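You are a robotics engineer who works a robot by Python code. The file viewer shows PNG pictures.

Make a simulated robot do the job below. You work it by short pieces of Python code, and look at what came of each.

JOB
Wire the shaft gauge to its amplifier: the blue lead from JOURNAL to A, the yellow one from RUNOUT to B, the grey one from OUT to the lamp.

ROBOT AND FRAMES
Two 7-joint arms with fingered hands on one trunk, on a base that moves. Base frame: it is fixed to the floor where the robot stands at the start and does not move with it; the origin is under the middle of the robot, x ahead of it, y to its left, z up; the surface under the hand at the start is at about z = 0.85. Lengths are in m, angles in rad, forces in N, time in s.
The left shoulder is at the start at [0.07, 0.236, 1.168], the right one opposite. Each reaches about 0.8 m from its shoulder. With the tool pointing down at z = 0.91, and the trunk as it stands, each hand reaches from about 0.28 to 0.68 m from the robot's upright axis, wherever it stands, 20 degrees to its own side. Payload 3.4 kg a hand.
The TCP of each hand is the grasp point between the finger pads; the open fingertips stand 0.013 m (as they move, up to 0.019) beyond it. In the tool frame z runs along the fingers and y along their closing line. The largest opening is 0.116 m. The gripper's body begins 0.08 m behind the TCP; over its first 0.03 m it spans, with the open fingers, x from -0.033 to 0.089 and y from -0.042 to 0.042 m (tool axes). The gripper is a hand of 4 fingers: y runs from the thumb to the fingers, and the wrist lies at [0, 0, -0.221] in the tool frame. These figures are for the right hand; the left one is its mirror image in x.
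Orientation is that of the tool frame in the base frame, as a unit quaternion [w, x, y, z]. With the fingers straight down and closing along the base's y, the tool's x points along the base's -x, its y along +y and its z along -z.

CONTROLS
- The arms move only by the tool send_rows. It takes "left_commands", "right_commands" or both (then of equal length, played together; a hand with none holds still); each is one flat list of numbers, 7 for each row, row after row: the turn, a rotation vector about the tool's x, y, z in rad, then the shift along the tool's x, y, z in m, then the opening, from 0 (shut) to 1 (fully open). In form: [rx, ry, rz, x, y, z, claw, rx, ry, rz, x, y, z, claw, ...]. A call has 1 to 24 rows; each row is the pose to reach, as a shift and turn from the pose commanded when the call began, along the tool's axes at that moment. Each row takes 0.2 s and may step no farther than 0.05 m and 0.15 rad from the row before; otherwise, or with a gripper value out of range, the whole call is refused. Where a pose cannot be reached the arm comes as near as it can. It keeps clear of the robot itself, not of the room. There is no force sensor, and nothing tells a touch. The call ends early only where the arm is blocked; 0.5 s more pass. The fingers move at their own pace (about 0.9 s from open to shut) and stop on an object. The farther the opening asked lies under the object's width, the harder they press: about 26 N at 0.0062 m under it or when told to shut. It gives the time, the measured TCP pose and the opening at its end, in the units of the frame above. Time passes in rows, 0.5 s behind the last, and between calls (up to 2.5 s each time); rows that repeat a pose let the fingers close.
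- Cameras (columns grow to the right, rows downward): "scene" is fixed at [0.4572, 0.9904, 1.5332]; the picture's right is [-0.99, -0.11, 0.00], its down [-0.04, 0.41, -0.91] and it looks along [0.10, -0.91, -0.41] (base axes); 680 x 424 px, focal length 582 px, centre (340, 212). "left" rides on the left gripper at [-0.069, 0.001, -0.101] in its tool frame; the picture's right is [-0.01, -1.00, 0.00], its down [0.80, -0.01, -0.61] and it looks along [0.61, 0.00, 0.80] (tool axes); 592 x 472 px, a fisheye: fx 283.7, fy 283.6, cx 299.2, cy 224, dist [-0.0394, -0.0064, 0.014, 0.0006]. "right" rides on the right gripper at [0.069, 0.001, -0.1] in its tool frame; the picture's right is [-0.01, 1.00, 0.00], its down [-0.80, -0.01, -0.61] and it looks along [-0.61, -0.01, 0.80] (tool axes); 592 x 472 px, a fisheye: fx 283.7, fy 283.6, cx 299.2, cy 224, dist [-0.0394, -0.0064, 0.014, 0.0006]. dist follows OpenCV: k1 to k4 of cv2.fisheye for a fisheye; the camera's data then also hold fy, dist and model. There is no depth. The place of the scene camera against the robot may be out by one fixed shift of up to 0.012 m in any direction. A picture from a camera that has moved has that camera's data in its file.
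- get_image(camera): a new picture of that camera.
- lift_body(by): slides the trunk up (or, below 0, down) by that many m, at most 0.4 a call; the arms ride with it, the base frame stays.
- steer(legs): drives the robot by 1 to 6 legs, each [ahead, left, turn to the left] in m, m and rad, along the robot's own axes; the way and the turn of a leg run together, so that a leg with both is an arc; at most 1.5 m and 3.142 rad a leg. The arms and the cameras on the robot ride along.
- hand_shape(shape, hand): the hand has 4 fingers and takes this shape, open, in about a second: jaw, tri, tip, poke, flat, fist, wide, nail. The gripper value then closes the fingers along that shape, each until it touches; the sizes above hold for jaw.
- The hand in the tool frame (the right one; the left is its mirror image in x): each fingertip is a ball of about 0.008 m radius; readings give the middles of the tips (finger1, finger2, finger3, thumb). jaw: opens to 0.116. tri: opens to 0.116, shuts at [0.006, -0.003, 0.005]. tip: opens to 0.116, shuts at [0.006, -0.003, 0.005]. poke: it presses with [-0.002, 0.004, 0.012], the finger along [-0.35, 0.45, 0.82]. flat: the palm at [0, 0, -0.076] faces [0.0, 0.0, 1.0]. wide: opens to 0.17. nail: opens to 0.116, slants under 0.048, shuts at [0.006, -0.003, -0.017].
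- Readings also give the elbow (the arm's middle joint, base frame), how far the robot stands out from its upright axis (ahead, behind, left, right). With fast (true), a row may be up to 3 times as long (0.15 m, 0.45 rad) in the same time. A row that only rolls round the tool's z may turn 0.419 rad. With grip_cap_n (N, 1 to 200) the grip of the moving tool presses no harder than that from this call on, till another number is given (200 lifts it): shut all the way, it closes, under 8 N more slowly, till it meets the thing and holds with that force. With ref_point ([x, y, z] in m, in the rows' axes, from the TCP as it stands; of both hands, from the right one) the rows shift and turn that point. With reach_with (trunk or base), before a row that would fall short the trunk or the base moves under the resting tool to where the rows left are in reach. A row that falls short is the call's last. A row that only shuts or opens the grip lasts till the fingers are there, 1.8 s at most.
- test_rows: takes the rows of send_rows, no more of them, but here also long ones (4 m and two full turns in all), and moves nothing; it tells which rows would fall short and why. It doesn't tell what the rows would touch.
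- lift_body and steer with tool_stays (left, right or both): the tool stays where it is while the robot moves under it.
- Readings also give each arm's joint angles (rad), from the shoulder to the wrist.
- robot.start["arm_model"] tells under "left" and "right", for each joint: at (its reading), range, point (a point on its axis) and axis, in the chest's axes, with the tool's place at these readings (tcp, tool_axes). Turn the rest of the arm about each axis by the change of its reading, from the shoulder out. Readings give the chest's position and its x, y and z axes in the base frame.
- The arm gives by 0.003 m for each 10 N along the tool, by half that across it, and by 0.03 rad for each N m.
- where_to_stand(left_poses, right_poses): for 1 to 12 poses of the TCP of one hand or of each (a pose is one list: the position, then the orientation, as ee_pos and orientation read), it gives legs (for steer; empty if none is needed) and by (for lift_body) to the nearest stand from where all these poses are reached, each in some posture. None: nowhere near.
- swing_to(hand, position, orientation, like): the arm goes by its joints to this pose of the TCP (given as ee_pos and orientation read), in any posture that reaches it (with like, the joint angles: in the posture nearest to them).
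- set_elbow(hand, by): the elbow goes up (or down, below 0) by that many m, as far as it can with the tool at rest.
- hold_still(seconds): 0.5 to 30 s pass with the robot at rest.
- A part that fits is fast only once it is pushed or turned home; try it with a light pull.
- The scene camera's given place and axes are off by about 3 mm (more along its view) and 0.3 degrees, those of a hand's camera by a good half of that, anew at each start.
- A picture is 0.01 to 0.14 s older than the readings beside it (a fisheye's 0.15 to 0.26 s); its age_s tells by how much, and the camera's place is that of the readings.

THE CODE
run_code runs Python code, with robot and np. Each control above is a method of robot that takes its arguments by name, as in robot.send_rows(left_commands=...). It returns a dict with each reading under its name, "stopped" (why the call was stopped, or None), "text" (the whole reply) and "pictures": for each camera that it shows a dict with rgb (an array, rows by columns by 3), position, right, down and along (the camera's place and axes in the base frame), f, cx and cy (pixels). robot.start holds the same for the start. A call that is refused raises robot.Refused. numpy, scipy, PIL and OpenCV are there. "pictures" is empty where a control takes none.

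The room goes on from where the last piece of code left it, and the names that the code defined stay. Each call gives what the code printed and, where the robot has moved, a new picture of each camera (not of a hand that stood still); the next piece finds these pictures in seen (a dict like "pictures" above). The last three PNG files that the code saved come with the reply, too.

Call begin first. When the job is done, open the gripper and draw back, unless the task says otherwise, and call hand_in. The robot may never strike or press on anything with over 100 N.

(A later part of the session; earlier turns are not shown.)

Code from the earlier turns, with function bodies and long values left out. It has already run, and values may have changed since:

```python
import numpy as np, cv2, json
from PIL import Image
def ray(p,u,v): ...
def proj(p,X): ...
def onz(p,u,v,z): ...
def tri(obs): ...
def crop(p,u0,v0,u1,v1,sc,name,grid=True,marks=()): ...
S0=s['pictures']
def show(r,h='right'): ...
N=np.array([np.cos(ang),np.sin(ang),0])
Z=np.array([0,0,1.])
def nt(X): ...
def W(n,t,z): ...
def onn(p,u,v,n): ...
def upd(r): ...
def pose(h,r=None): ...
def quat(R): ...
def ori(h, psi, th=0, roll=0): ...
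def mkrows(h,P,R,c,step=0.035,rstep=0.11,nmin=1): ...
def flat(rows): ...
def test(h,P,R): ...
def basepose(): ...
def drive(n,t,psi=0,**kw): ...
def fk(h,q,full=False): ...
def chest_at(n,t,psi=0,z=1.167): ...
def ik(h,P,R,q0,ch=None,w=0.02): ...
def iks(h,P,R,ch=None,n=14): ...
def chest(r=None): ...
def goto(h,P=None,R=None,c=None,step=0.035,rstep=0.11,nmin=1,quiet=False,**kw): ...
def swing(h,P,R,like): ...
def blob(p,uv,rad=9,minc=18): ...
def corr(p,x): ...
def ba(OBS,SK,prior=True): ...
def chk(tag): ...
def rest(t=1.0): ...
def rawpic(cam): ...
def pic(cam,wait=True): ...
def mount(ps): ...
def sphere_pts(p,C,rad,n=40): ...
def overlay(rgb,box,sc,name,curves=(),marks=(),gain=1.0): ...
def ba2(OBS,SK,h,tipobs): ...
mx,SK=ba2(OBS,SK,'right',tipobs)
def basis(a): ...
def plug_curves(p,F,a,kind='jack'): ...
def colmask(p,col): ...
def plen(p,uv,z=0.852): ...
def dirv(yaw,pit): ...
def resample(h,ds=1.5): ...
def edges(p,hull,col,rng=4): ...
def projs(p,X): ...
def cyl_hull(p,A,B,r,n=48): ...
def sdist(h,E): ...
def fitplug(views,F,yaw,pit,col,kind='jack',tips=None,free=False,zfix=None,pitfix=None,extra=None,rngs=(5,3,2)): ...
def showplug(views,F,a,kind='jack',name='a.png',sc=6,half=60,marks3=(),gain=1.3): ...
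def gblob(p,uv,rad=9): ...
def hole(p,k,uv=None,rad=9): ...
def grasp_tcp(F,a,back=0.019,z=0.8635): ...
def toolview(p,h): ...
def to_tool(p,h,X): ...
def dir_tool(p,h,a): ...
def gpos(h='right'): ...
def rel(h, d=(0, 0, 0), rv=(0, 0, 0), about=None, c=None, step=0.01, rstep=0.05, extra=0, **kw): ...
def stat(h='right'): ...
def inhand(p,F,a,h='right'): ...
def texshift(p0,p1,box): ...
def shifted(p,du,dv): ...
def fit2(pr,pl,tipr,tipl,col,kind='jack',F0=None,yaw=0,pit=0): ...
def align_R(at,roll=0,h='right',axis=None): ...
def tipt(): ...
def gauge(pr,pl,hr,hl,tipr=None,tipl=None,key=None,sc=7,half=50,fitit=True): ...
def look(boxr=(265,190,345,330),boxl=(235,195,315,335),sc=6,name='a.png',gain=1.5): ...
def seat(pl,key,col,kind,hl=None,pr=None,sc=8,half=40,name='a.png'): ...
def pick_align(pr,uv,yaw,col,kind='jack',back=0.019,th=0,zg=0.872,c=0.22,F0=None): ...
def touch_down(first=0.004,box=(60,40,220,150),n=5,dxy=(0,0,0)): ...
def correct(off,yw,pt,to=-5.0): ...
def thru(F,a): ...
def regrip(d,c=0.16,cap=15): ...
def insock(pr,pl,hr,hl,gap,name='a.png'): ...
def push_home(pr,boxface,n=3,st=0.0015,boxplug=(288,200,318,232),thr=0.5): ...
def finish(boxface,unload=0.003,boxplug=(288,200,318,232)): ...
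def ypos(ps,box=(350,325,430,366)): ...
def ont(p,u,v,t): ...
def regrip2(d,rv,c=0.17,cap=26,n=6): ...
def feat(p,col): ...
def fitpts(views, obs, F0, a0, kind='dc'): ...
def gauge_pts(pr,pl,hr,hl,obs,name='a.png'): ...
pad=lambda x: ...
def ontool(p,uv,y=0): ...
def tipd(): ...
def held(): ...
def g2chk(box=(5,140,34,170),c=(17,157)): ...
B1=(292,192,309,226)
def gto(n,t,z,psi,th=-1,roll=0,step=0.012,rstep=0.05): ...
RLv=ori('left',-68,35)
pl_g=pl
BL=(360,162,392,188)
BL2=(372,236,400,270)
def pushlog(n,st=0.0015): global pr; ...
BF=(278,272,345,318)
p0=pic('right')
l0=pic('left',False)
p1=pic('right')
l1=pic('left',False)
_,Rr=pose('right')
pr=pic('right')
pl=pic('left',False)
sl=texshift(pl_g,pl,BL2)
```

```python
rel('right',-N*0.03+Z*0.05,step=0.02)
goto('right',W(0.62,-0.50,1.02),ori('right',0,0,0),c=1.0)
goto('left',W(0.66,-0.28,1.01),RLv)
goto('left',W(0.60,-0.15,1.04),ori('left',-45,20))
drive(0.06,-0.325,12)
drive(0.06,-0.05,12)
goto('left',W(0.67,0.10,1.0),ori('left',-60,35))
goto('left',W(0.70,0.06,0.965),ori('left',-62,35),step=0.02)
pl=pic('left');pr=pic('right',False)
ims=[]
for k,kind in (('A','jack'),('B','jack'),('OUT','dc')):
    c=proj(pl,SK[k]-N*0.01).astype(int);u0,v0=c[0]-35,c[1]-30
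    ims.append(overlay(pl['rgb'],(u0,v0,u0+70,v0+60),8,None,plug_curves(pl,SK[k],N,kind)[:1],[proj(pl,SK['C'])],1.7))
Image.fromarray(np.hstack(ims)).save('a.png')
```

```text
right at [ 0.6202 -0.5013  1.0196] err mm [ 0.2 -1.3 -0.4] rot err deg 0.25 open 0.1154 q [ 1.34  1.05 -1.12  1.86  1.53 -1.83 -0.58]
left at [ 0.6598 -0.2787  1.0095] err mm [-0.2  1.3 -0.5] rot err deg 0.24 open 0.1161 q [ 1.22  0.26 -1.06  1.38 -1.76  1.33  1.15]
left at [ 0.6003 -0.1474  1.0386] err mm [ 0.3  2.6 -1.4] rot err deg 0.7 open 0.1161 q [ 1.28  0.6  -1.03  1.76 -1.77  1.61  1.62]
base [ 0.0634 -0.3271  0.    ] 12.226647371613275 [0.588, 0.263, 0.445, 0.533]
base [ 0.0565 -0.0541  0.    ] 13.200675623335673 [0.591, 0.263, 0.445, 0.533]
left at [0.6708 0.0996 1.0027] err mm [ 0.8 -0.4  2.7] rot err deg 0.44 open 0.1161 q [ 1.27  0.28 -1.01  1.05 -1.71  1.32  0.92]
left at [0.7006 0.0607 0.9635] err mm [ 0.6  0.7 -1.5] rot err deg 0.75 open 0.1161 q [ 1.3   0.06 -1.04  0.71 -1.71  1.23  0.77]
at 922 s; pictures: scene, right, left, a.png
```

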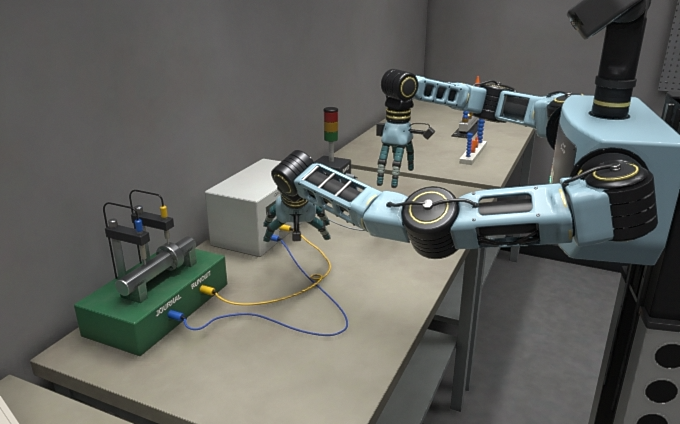

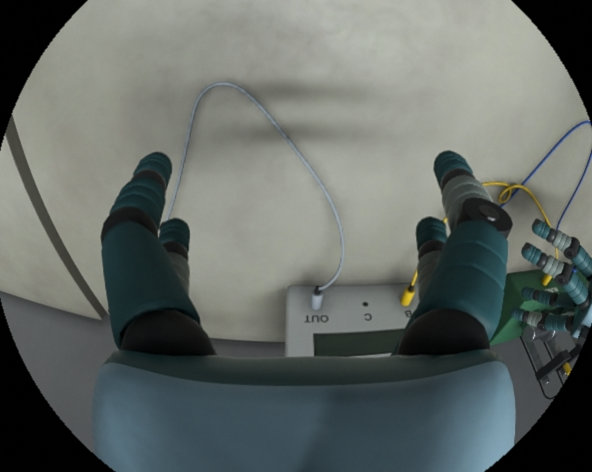

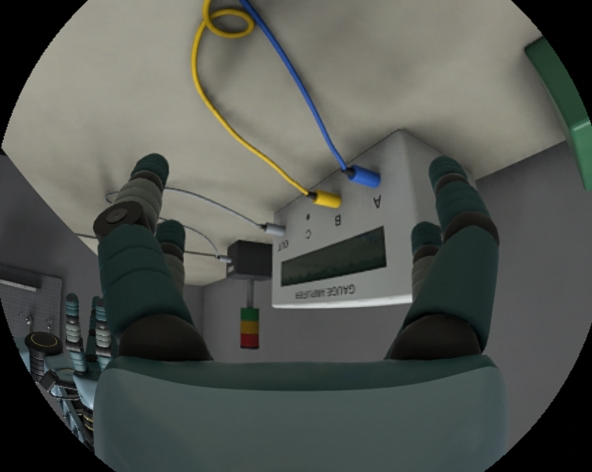

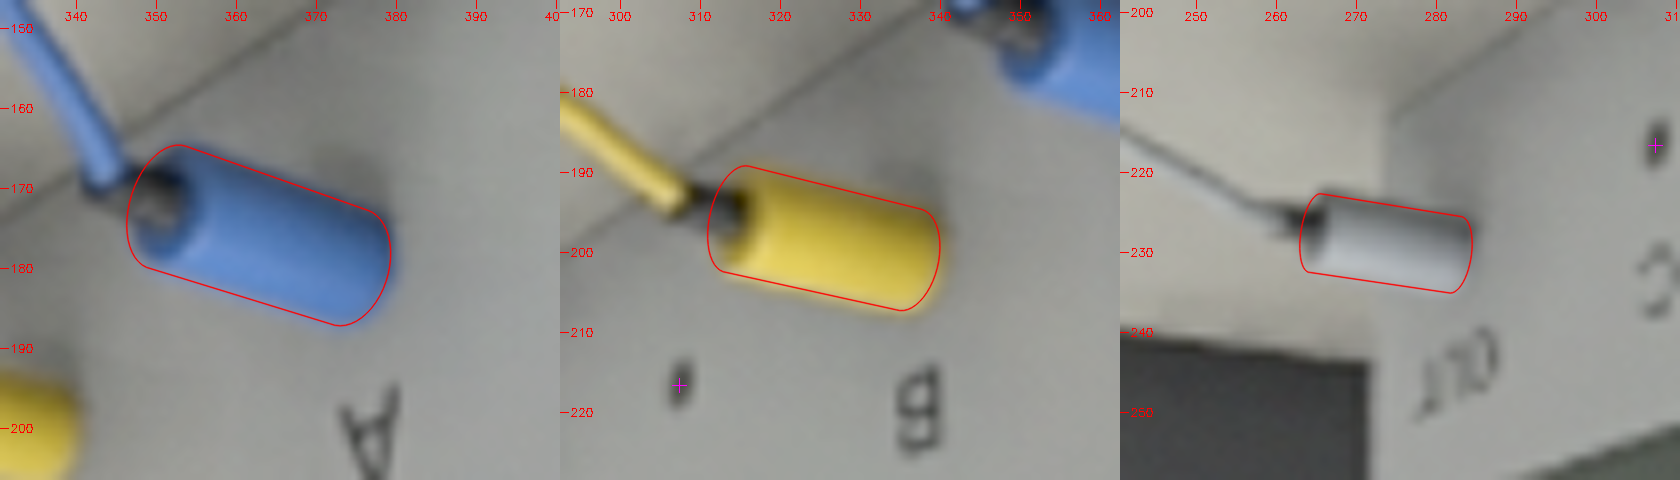

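```python
goto('left',W(0.64,0.09,1.02),ori('left',-50,25))
goto('left',W(0.64,0.17,1.0),ori('left',30,25))
goto('left',W(0.67,0.18,0.97),ori('left',40,30),step=0.02)
pl=pic('left')
ims=[]
for k,kind in (('J','jack'),('R','jack')):
    c=proj(pl,SK[k]-N*0.01).astype(int);u0,v0=c[0]-45,c[1]-35
    ims.append(overlay(pl['rgb'],(u0,v0,u0+90,v0+80),8,None,plug_curves(pl,SK[k],N,kind)[:1],[],1.7))
Image.fromarray(np.hstack(ims)).save('a.png')
```

```text
left at [0.6409 0.0895 1.0205] err mm [ 0.9 -0.5  0.5] rot err deg 0.47 open 0.1161 q [ 1.34  0.31 -1.1   1.25 -1.8   1.44  1.31]
left at [0.6406 0.1722 1.0009] err mm [0.6 2.2 0.9] rot err deg 0.13 open 0.1161 q [ 1.34  0.3  -1.19  1.36 -2.28  1.67  2.77]
left at [0.6694 0.1789 0.9731] err mm [-0.6 -1.1  3.1] rot err deg 0.49 open 0.1161 q [ 1.32  0.2  -1.25  1.18 -2.42  1.6   2.91]
at 928 s; pictures: scene, left, a.png
```

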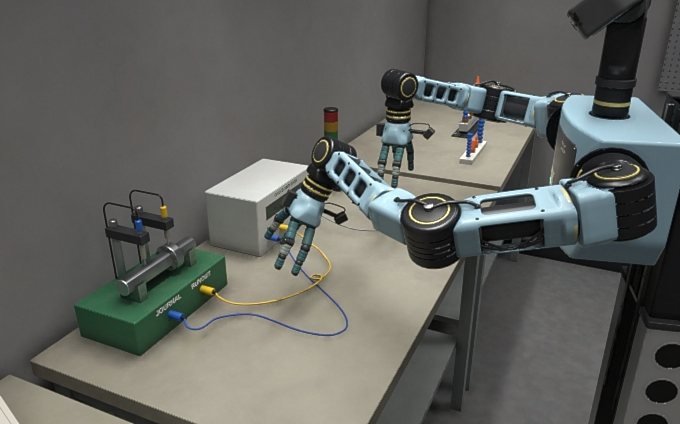

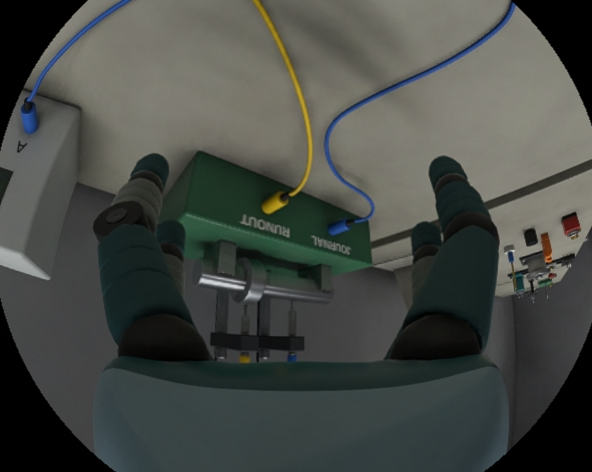

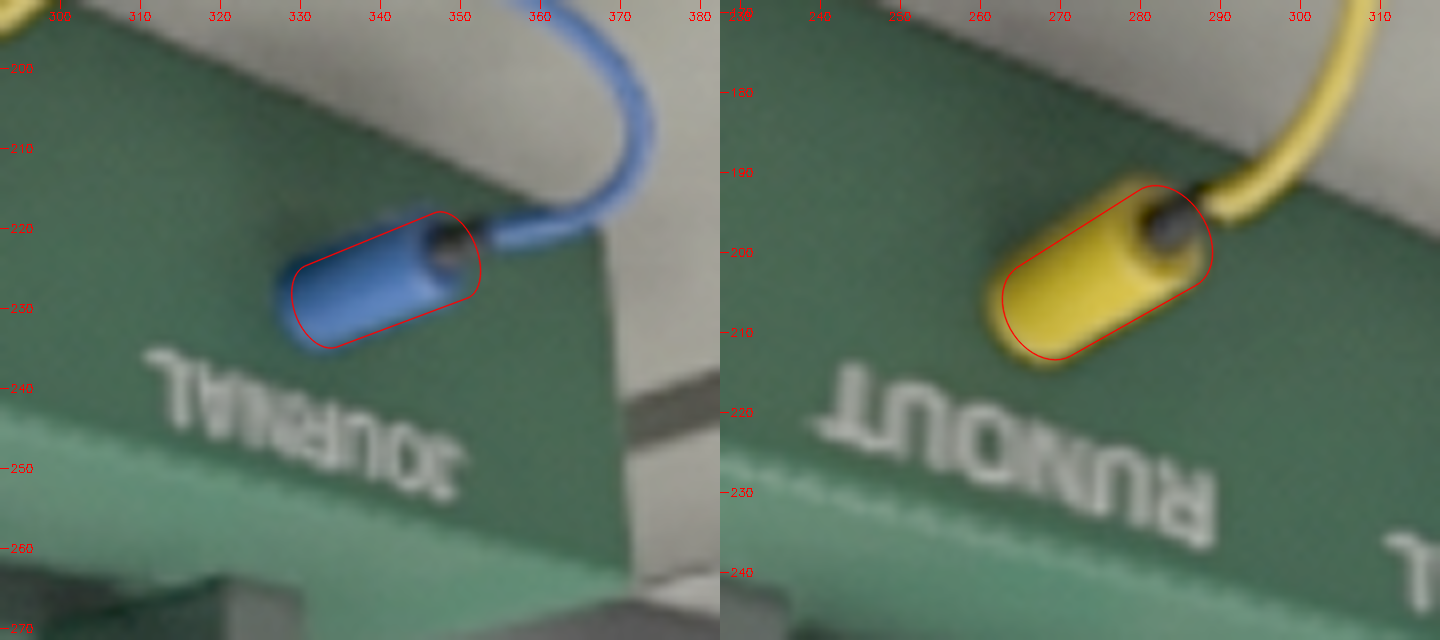

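```python
goto('left',W(0.56,0.20,1.06),ori('left',0,10))
goto('right',W(0.54,-0.24,1.06),ori('right',0,5))
drive(-0.12,-0.05,13)
upd(robot.hold_still(seconds=3))
s1=pic('scene');s0=S0['scene'] if 'scene' in S0 else S0['pictures']['scene']
for nm,b in (('gauge',(75,185,200,310)),('amp',(205,158,290,225)),('lamp',(312,104,350,178))): print(nm,texshift(s0,s1,b))
Image.fromarray(np.vstack([overlay(p['rgb'],(30,90,520,380),3,None,gain=1.2) for p in (s0,s1)])).save('a.png')
```

```text
left at [0.5607 0.1992 1.0577] err mm [ 0.7 -0.8 -2.3] rot err deg 0.24 open 0.1161 q [ 1.42  0.56 -1.11  1.57 -1.83  1.81  2.27]
right at [ 0.5392 -0.2406  1.0616] err mm [-0.8 -0.6  1.6] rot err deg 0.4 open 0.1154 q [ 1.37  1.2  -1.04  2.06  1.58 -1.86 -0.52]
base [-0.1192 -0.0491  0.    ] 12.914196725770262 [0.588, 0.263, 0.433, 0.554]
gauge [0.   0.03]
amp [ 0.06 -0.01]
lamp [-0.12 -0.06]
at 938 s; pictures: scene, right, left, a.png
```

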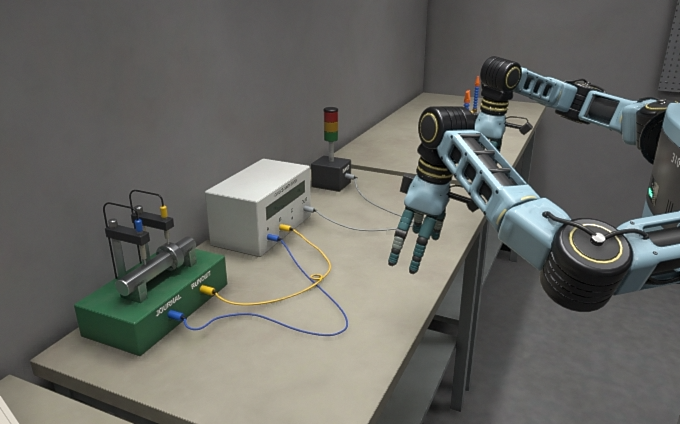

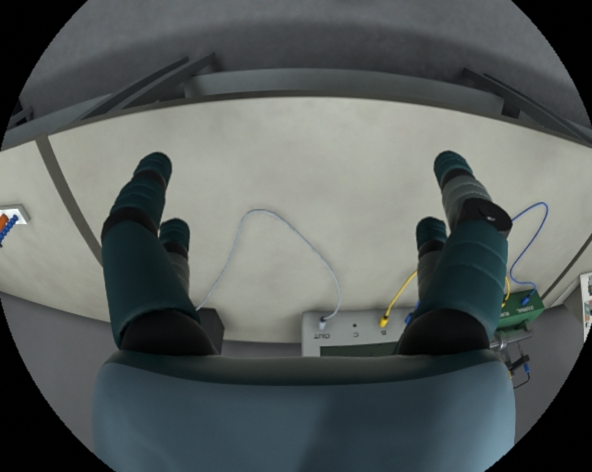

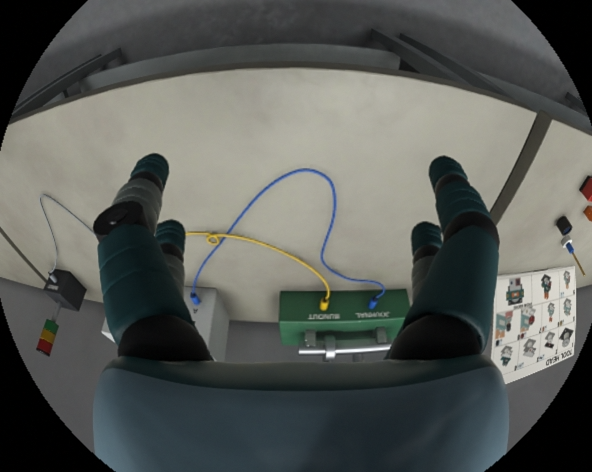

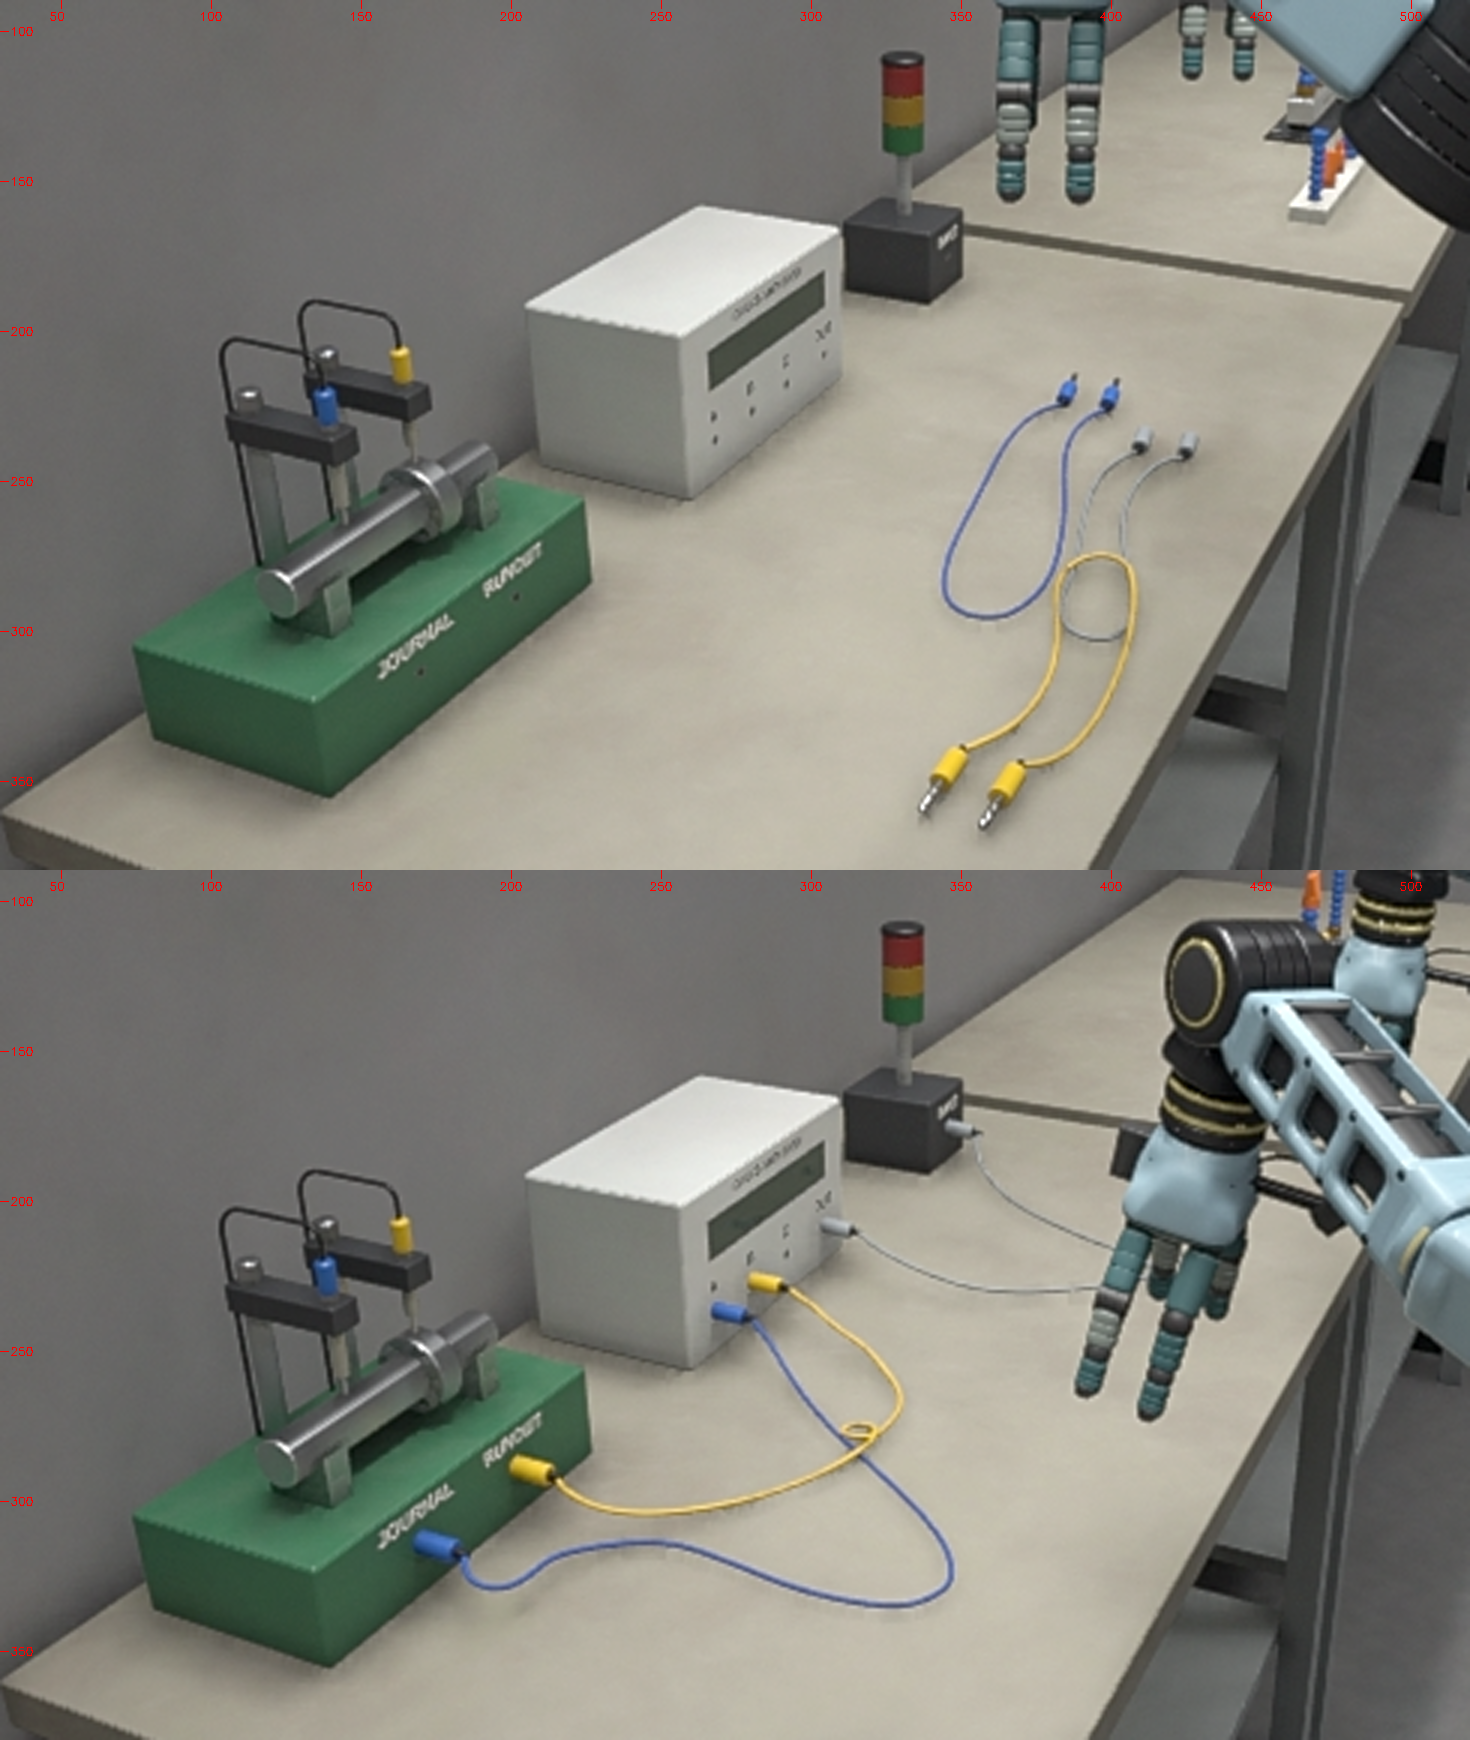

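Request:
hand_in()

```text
Handed in.
```

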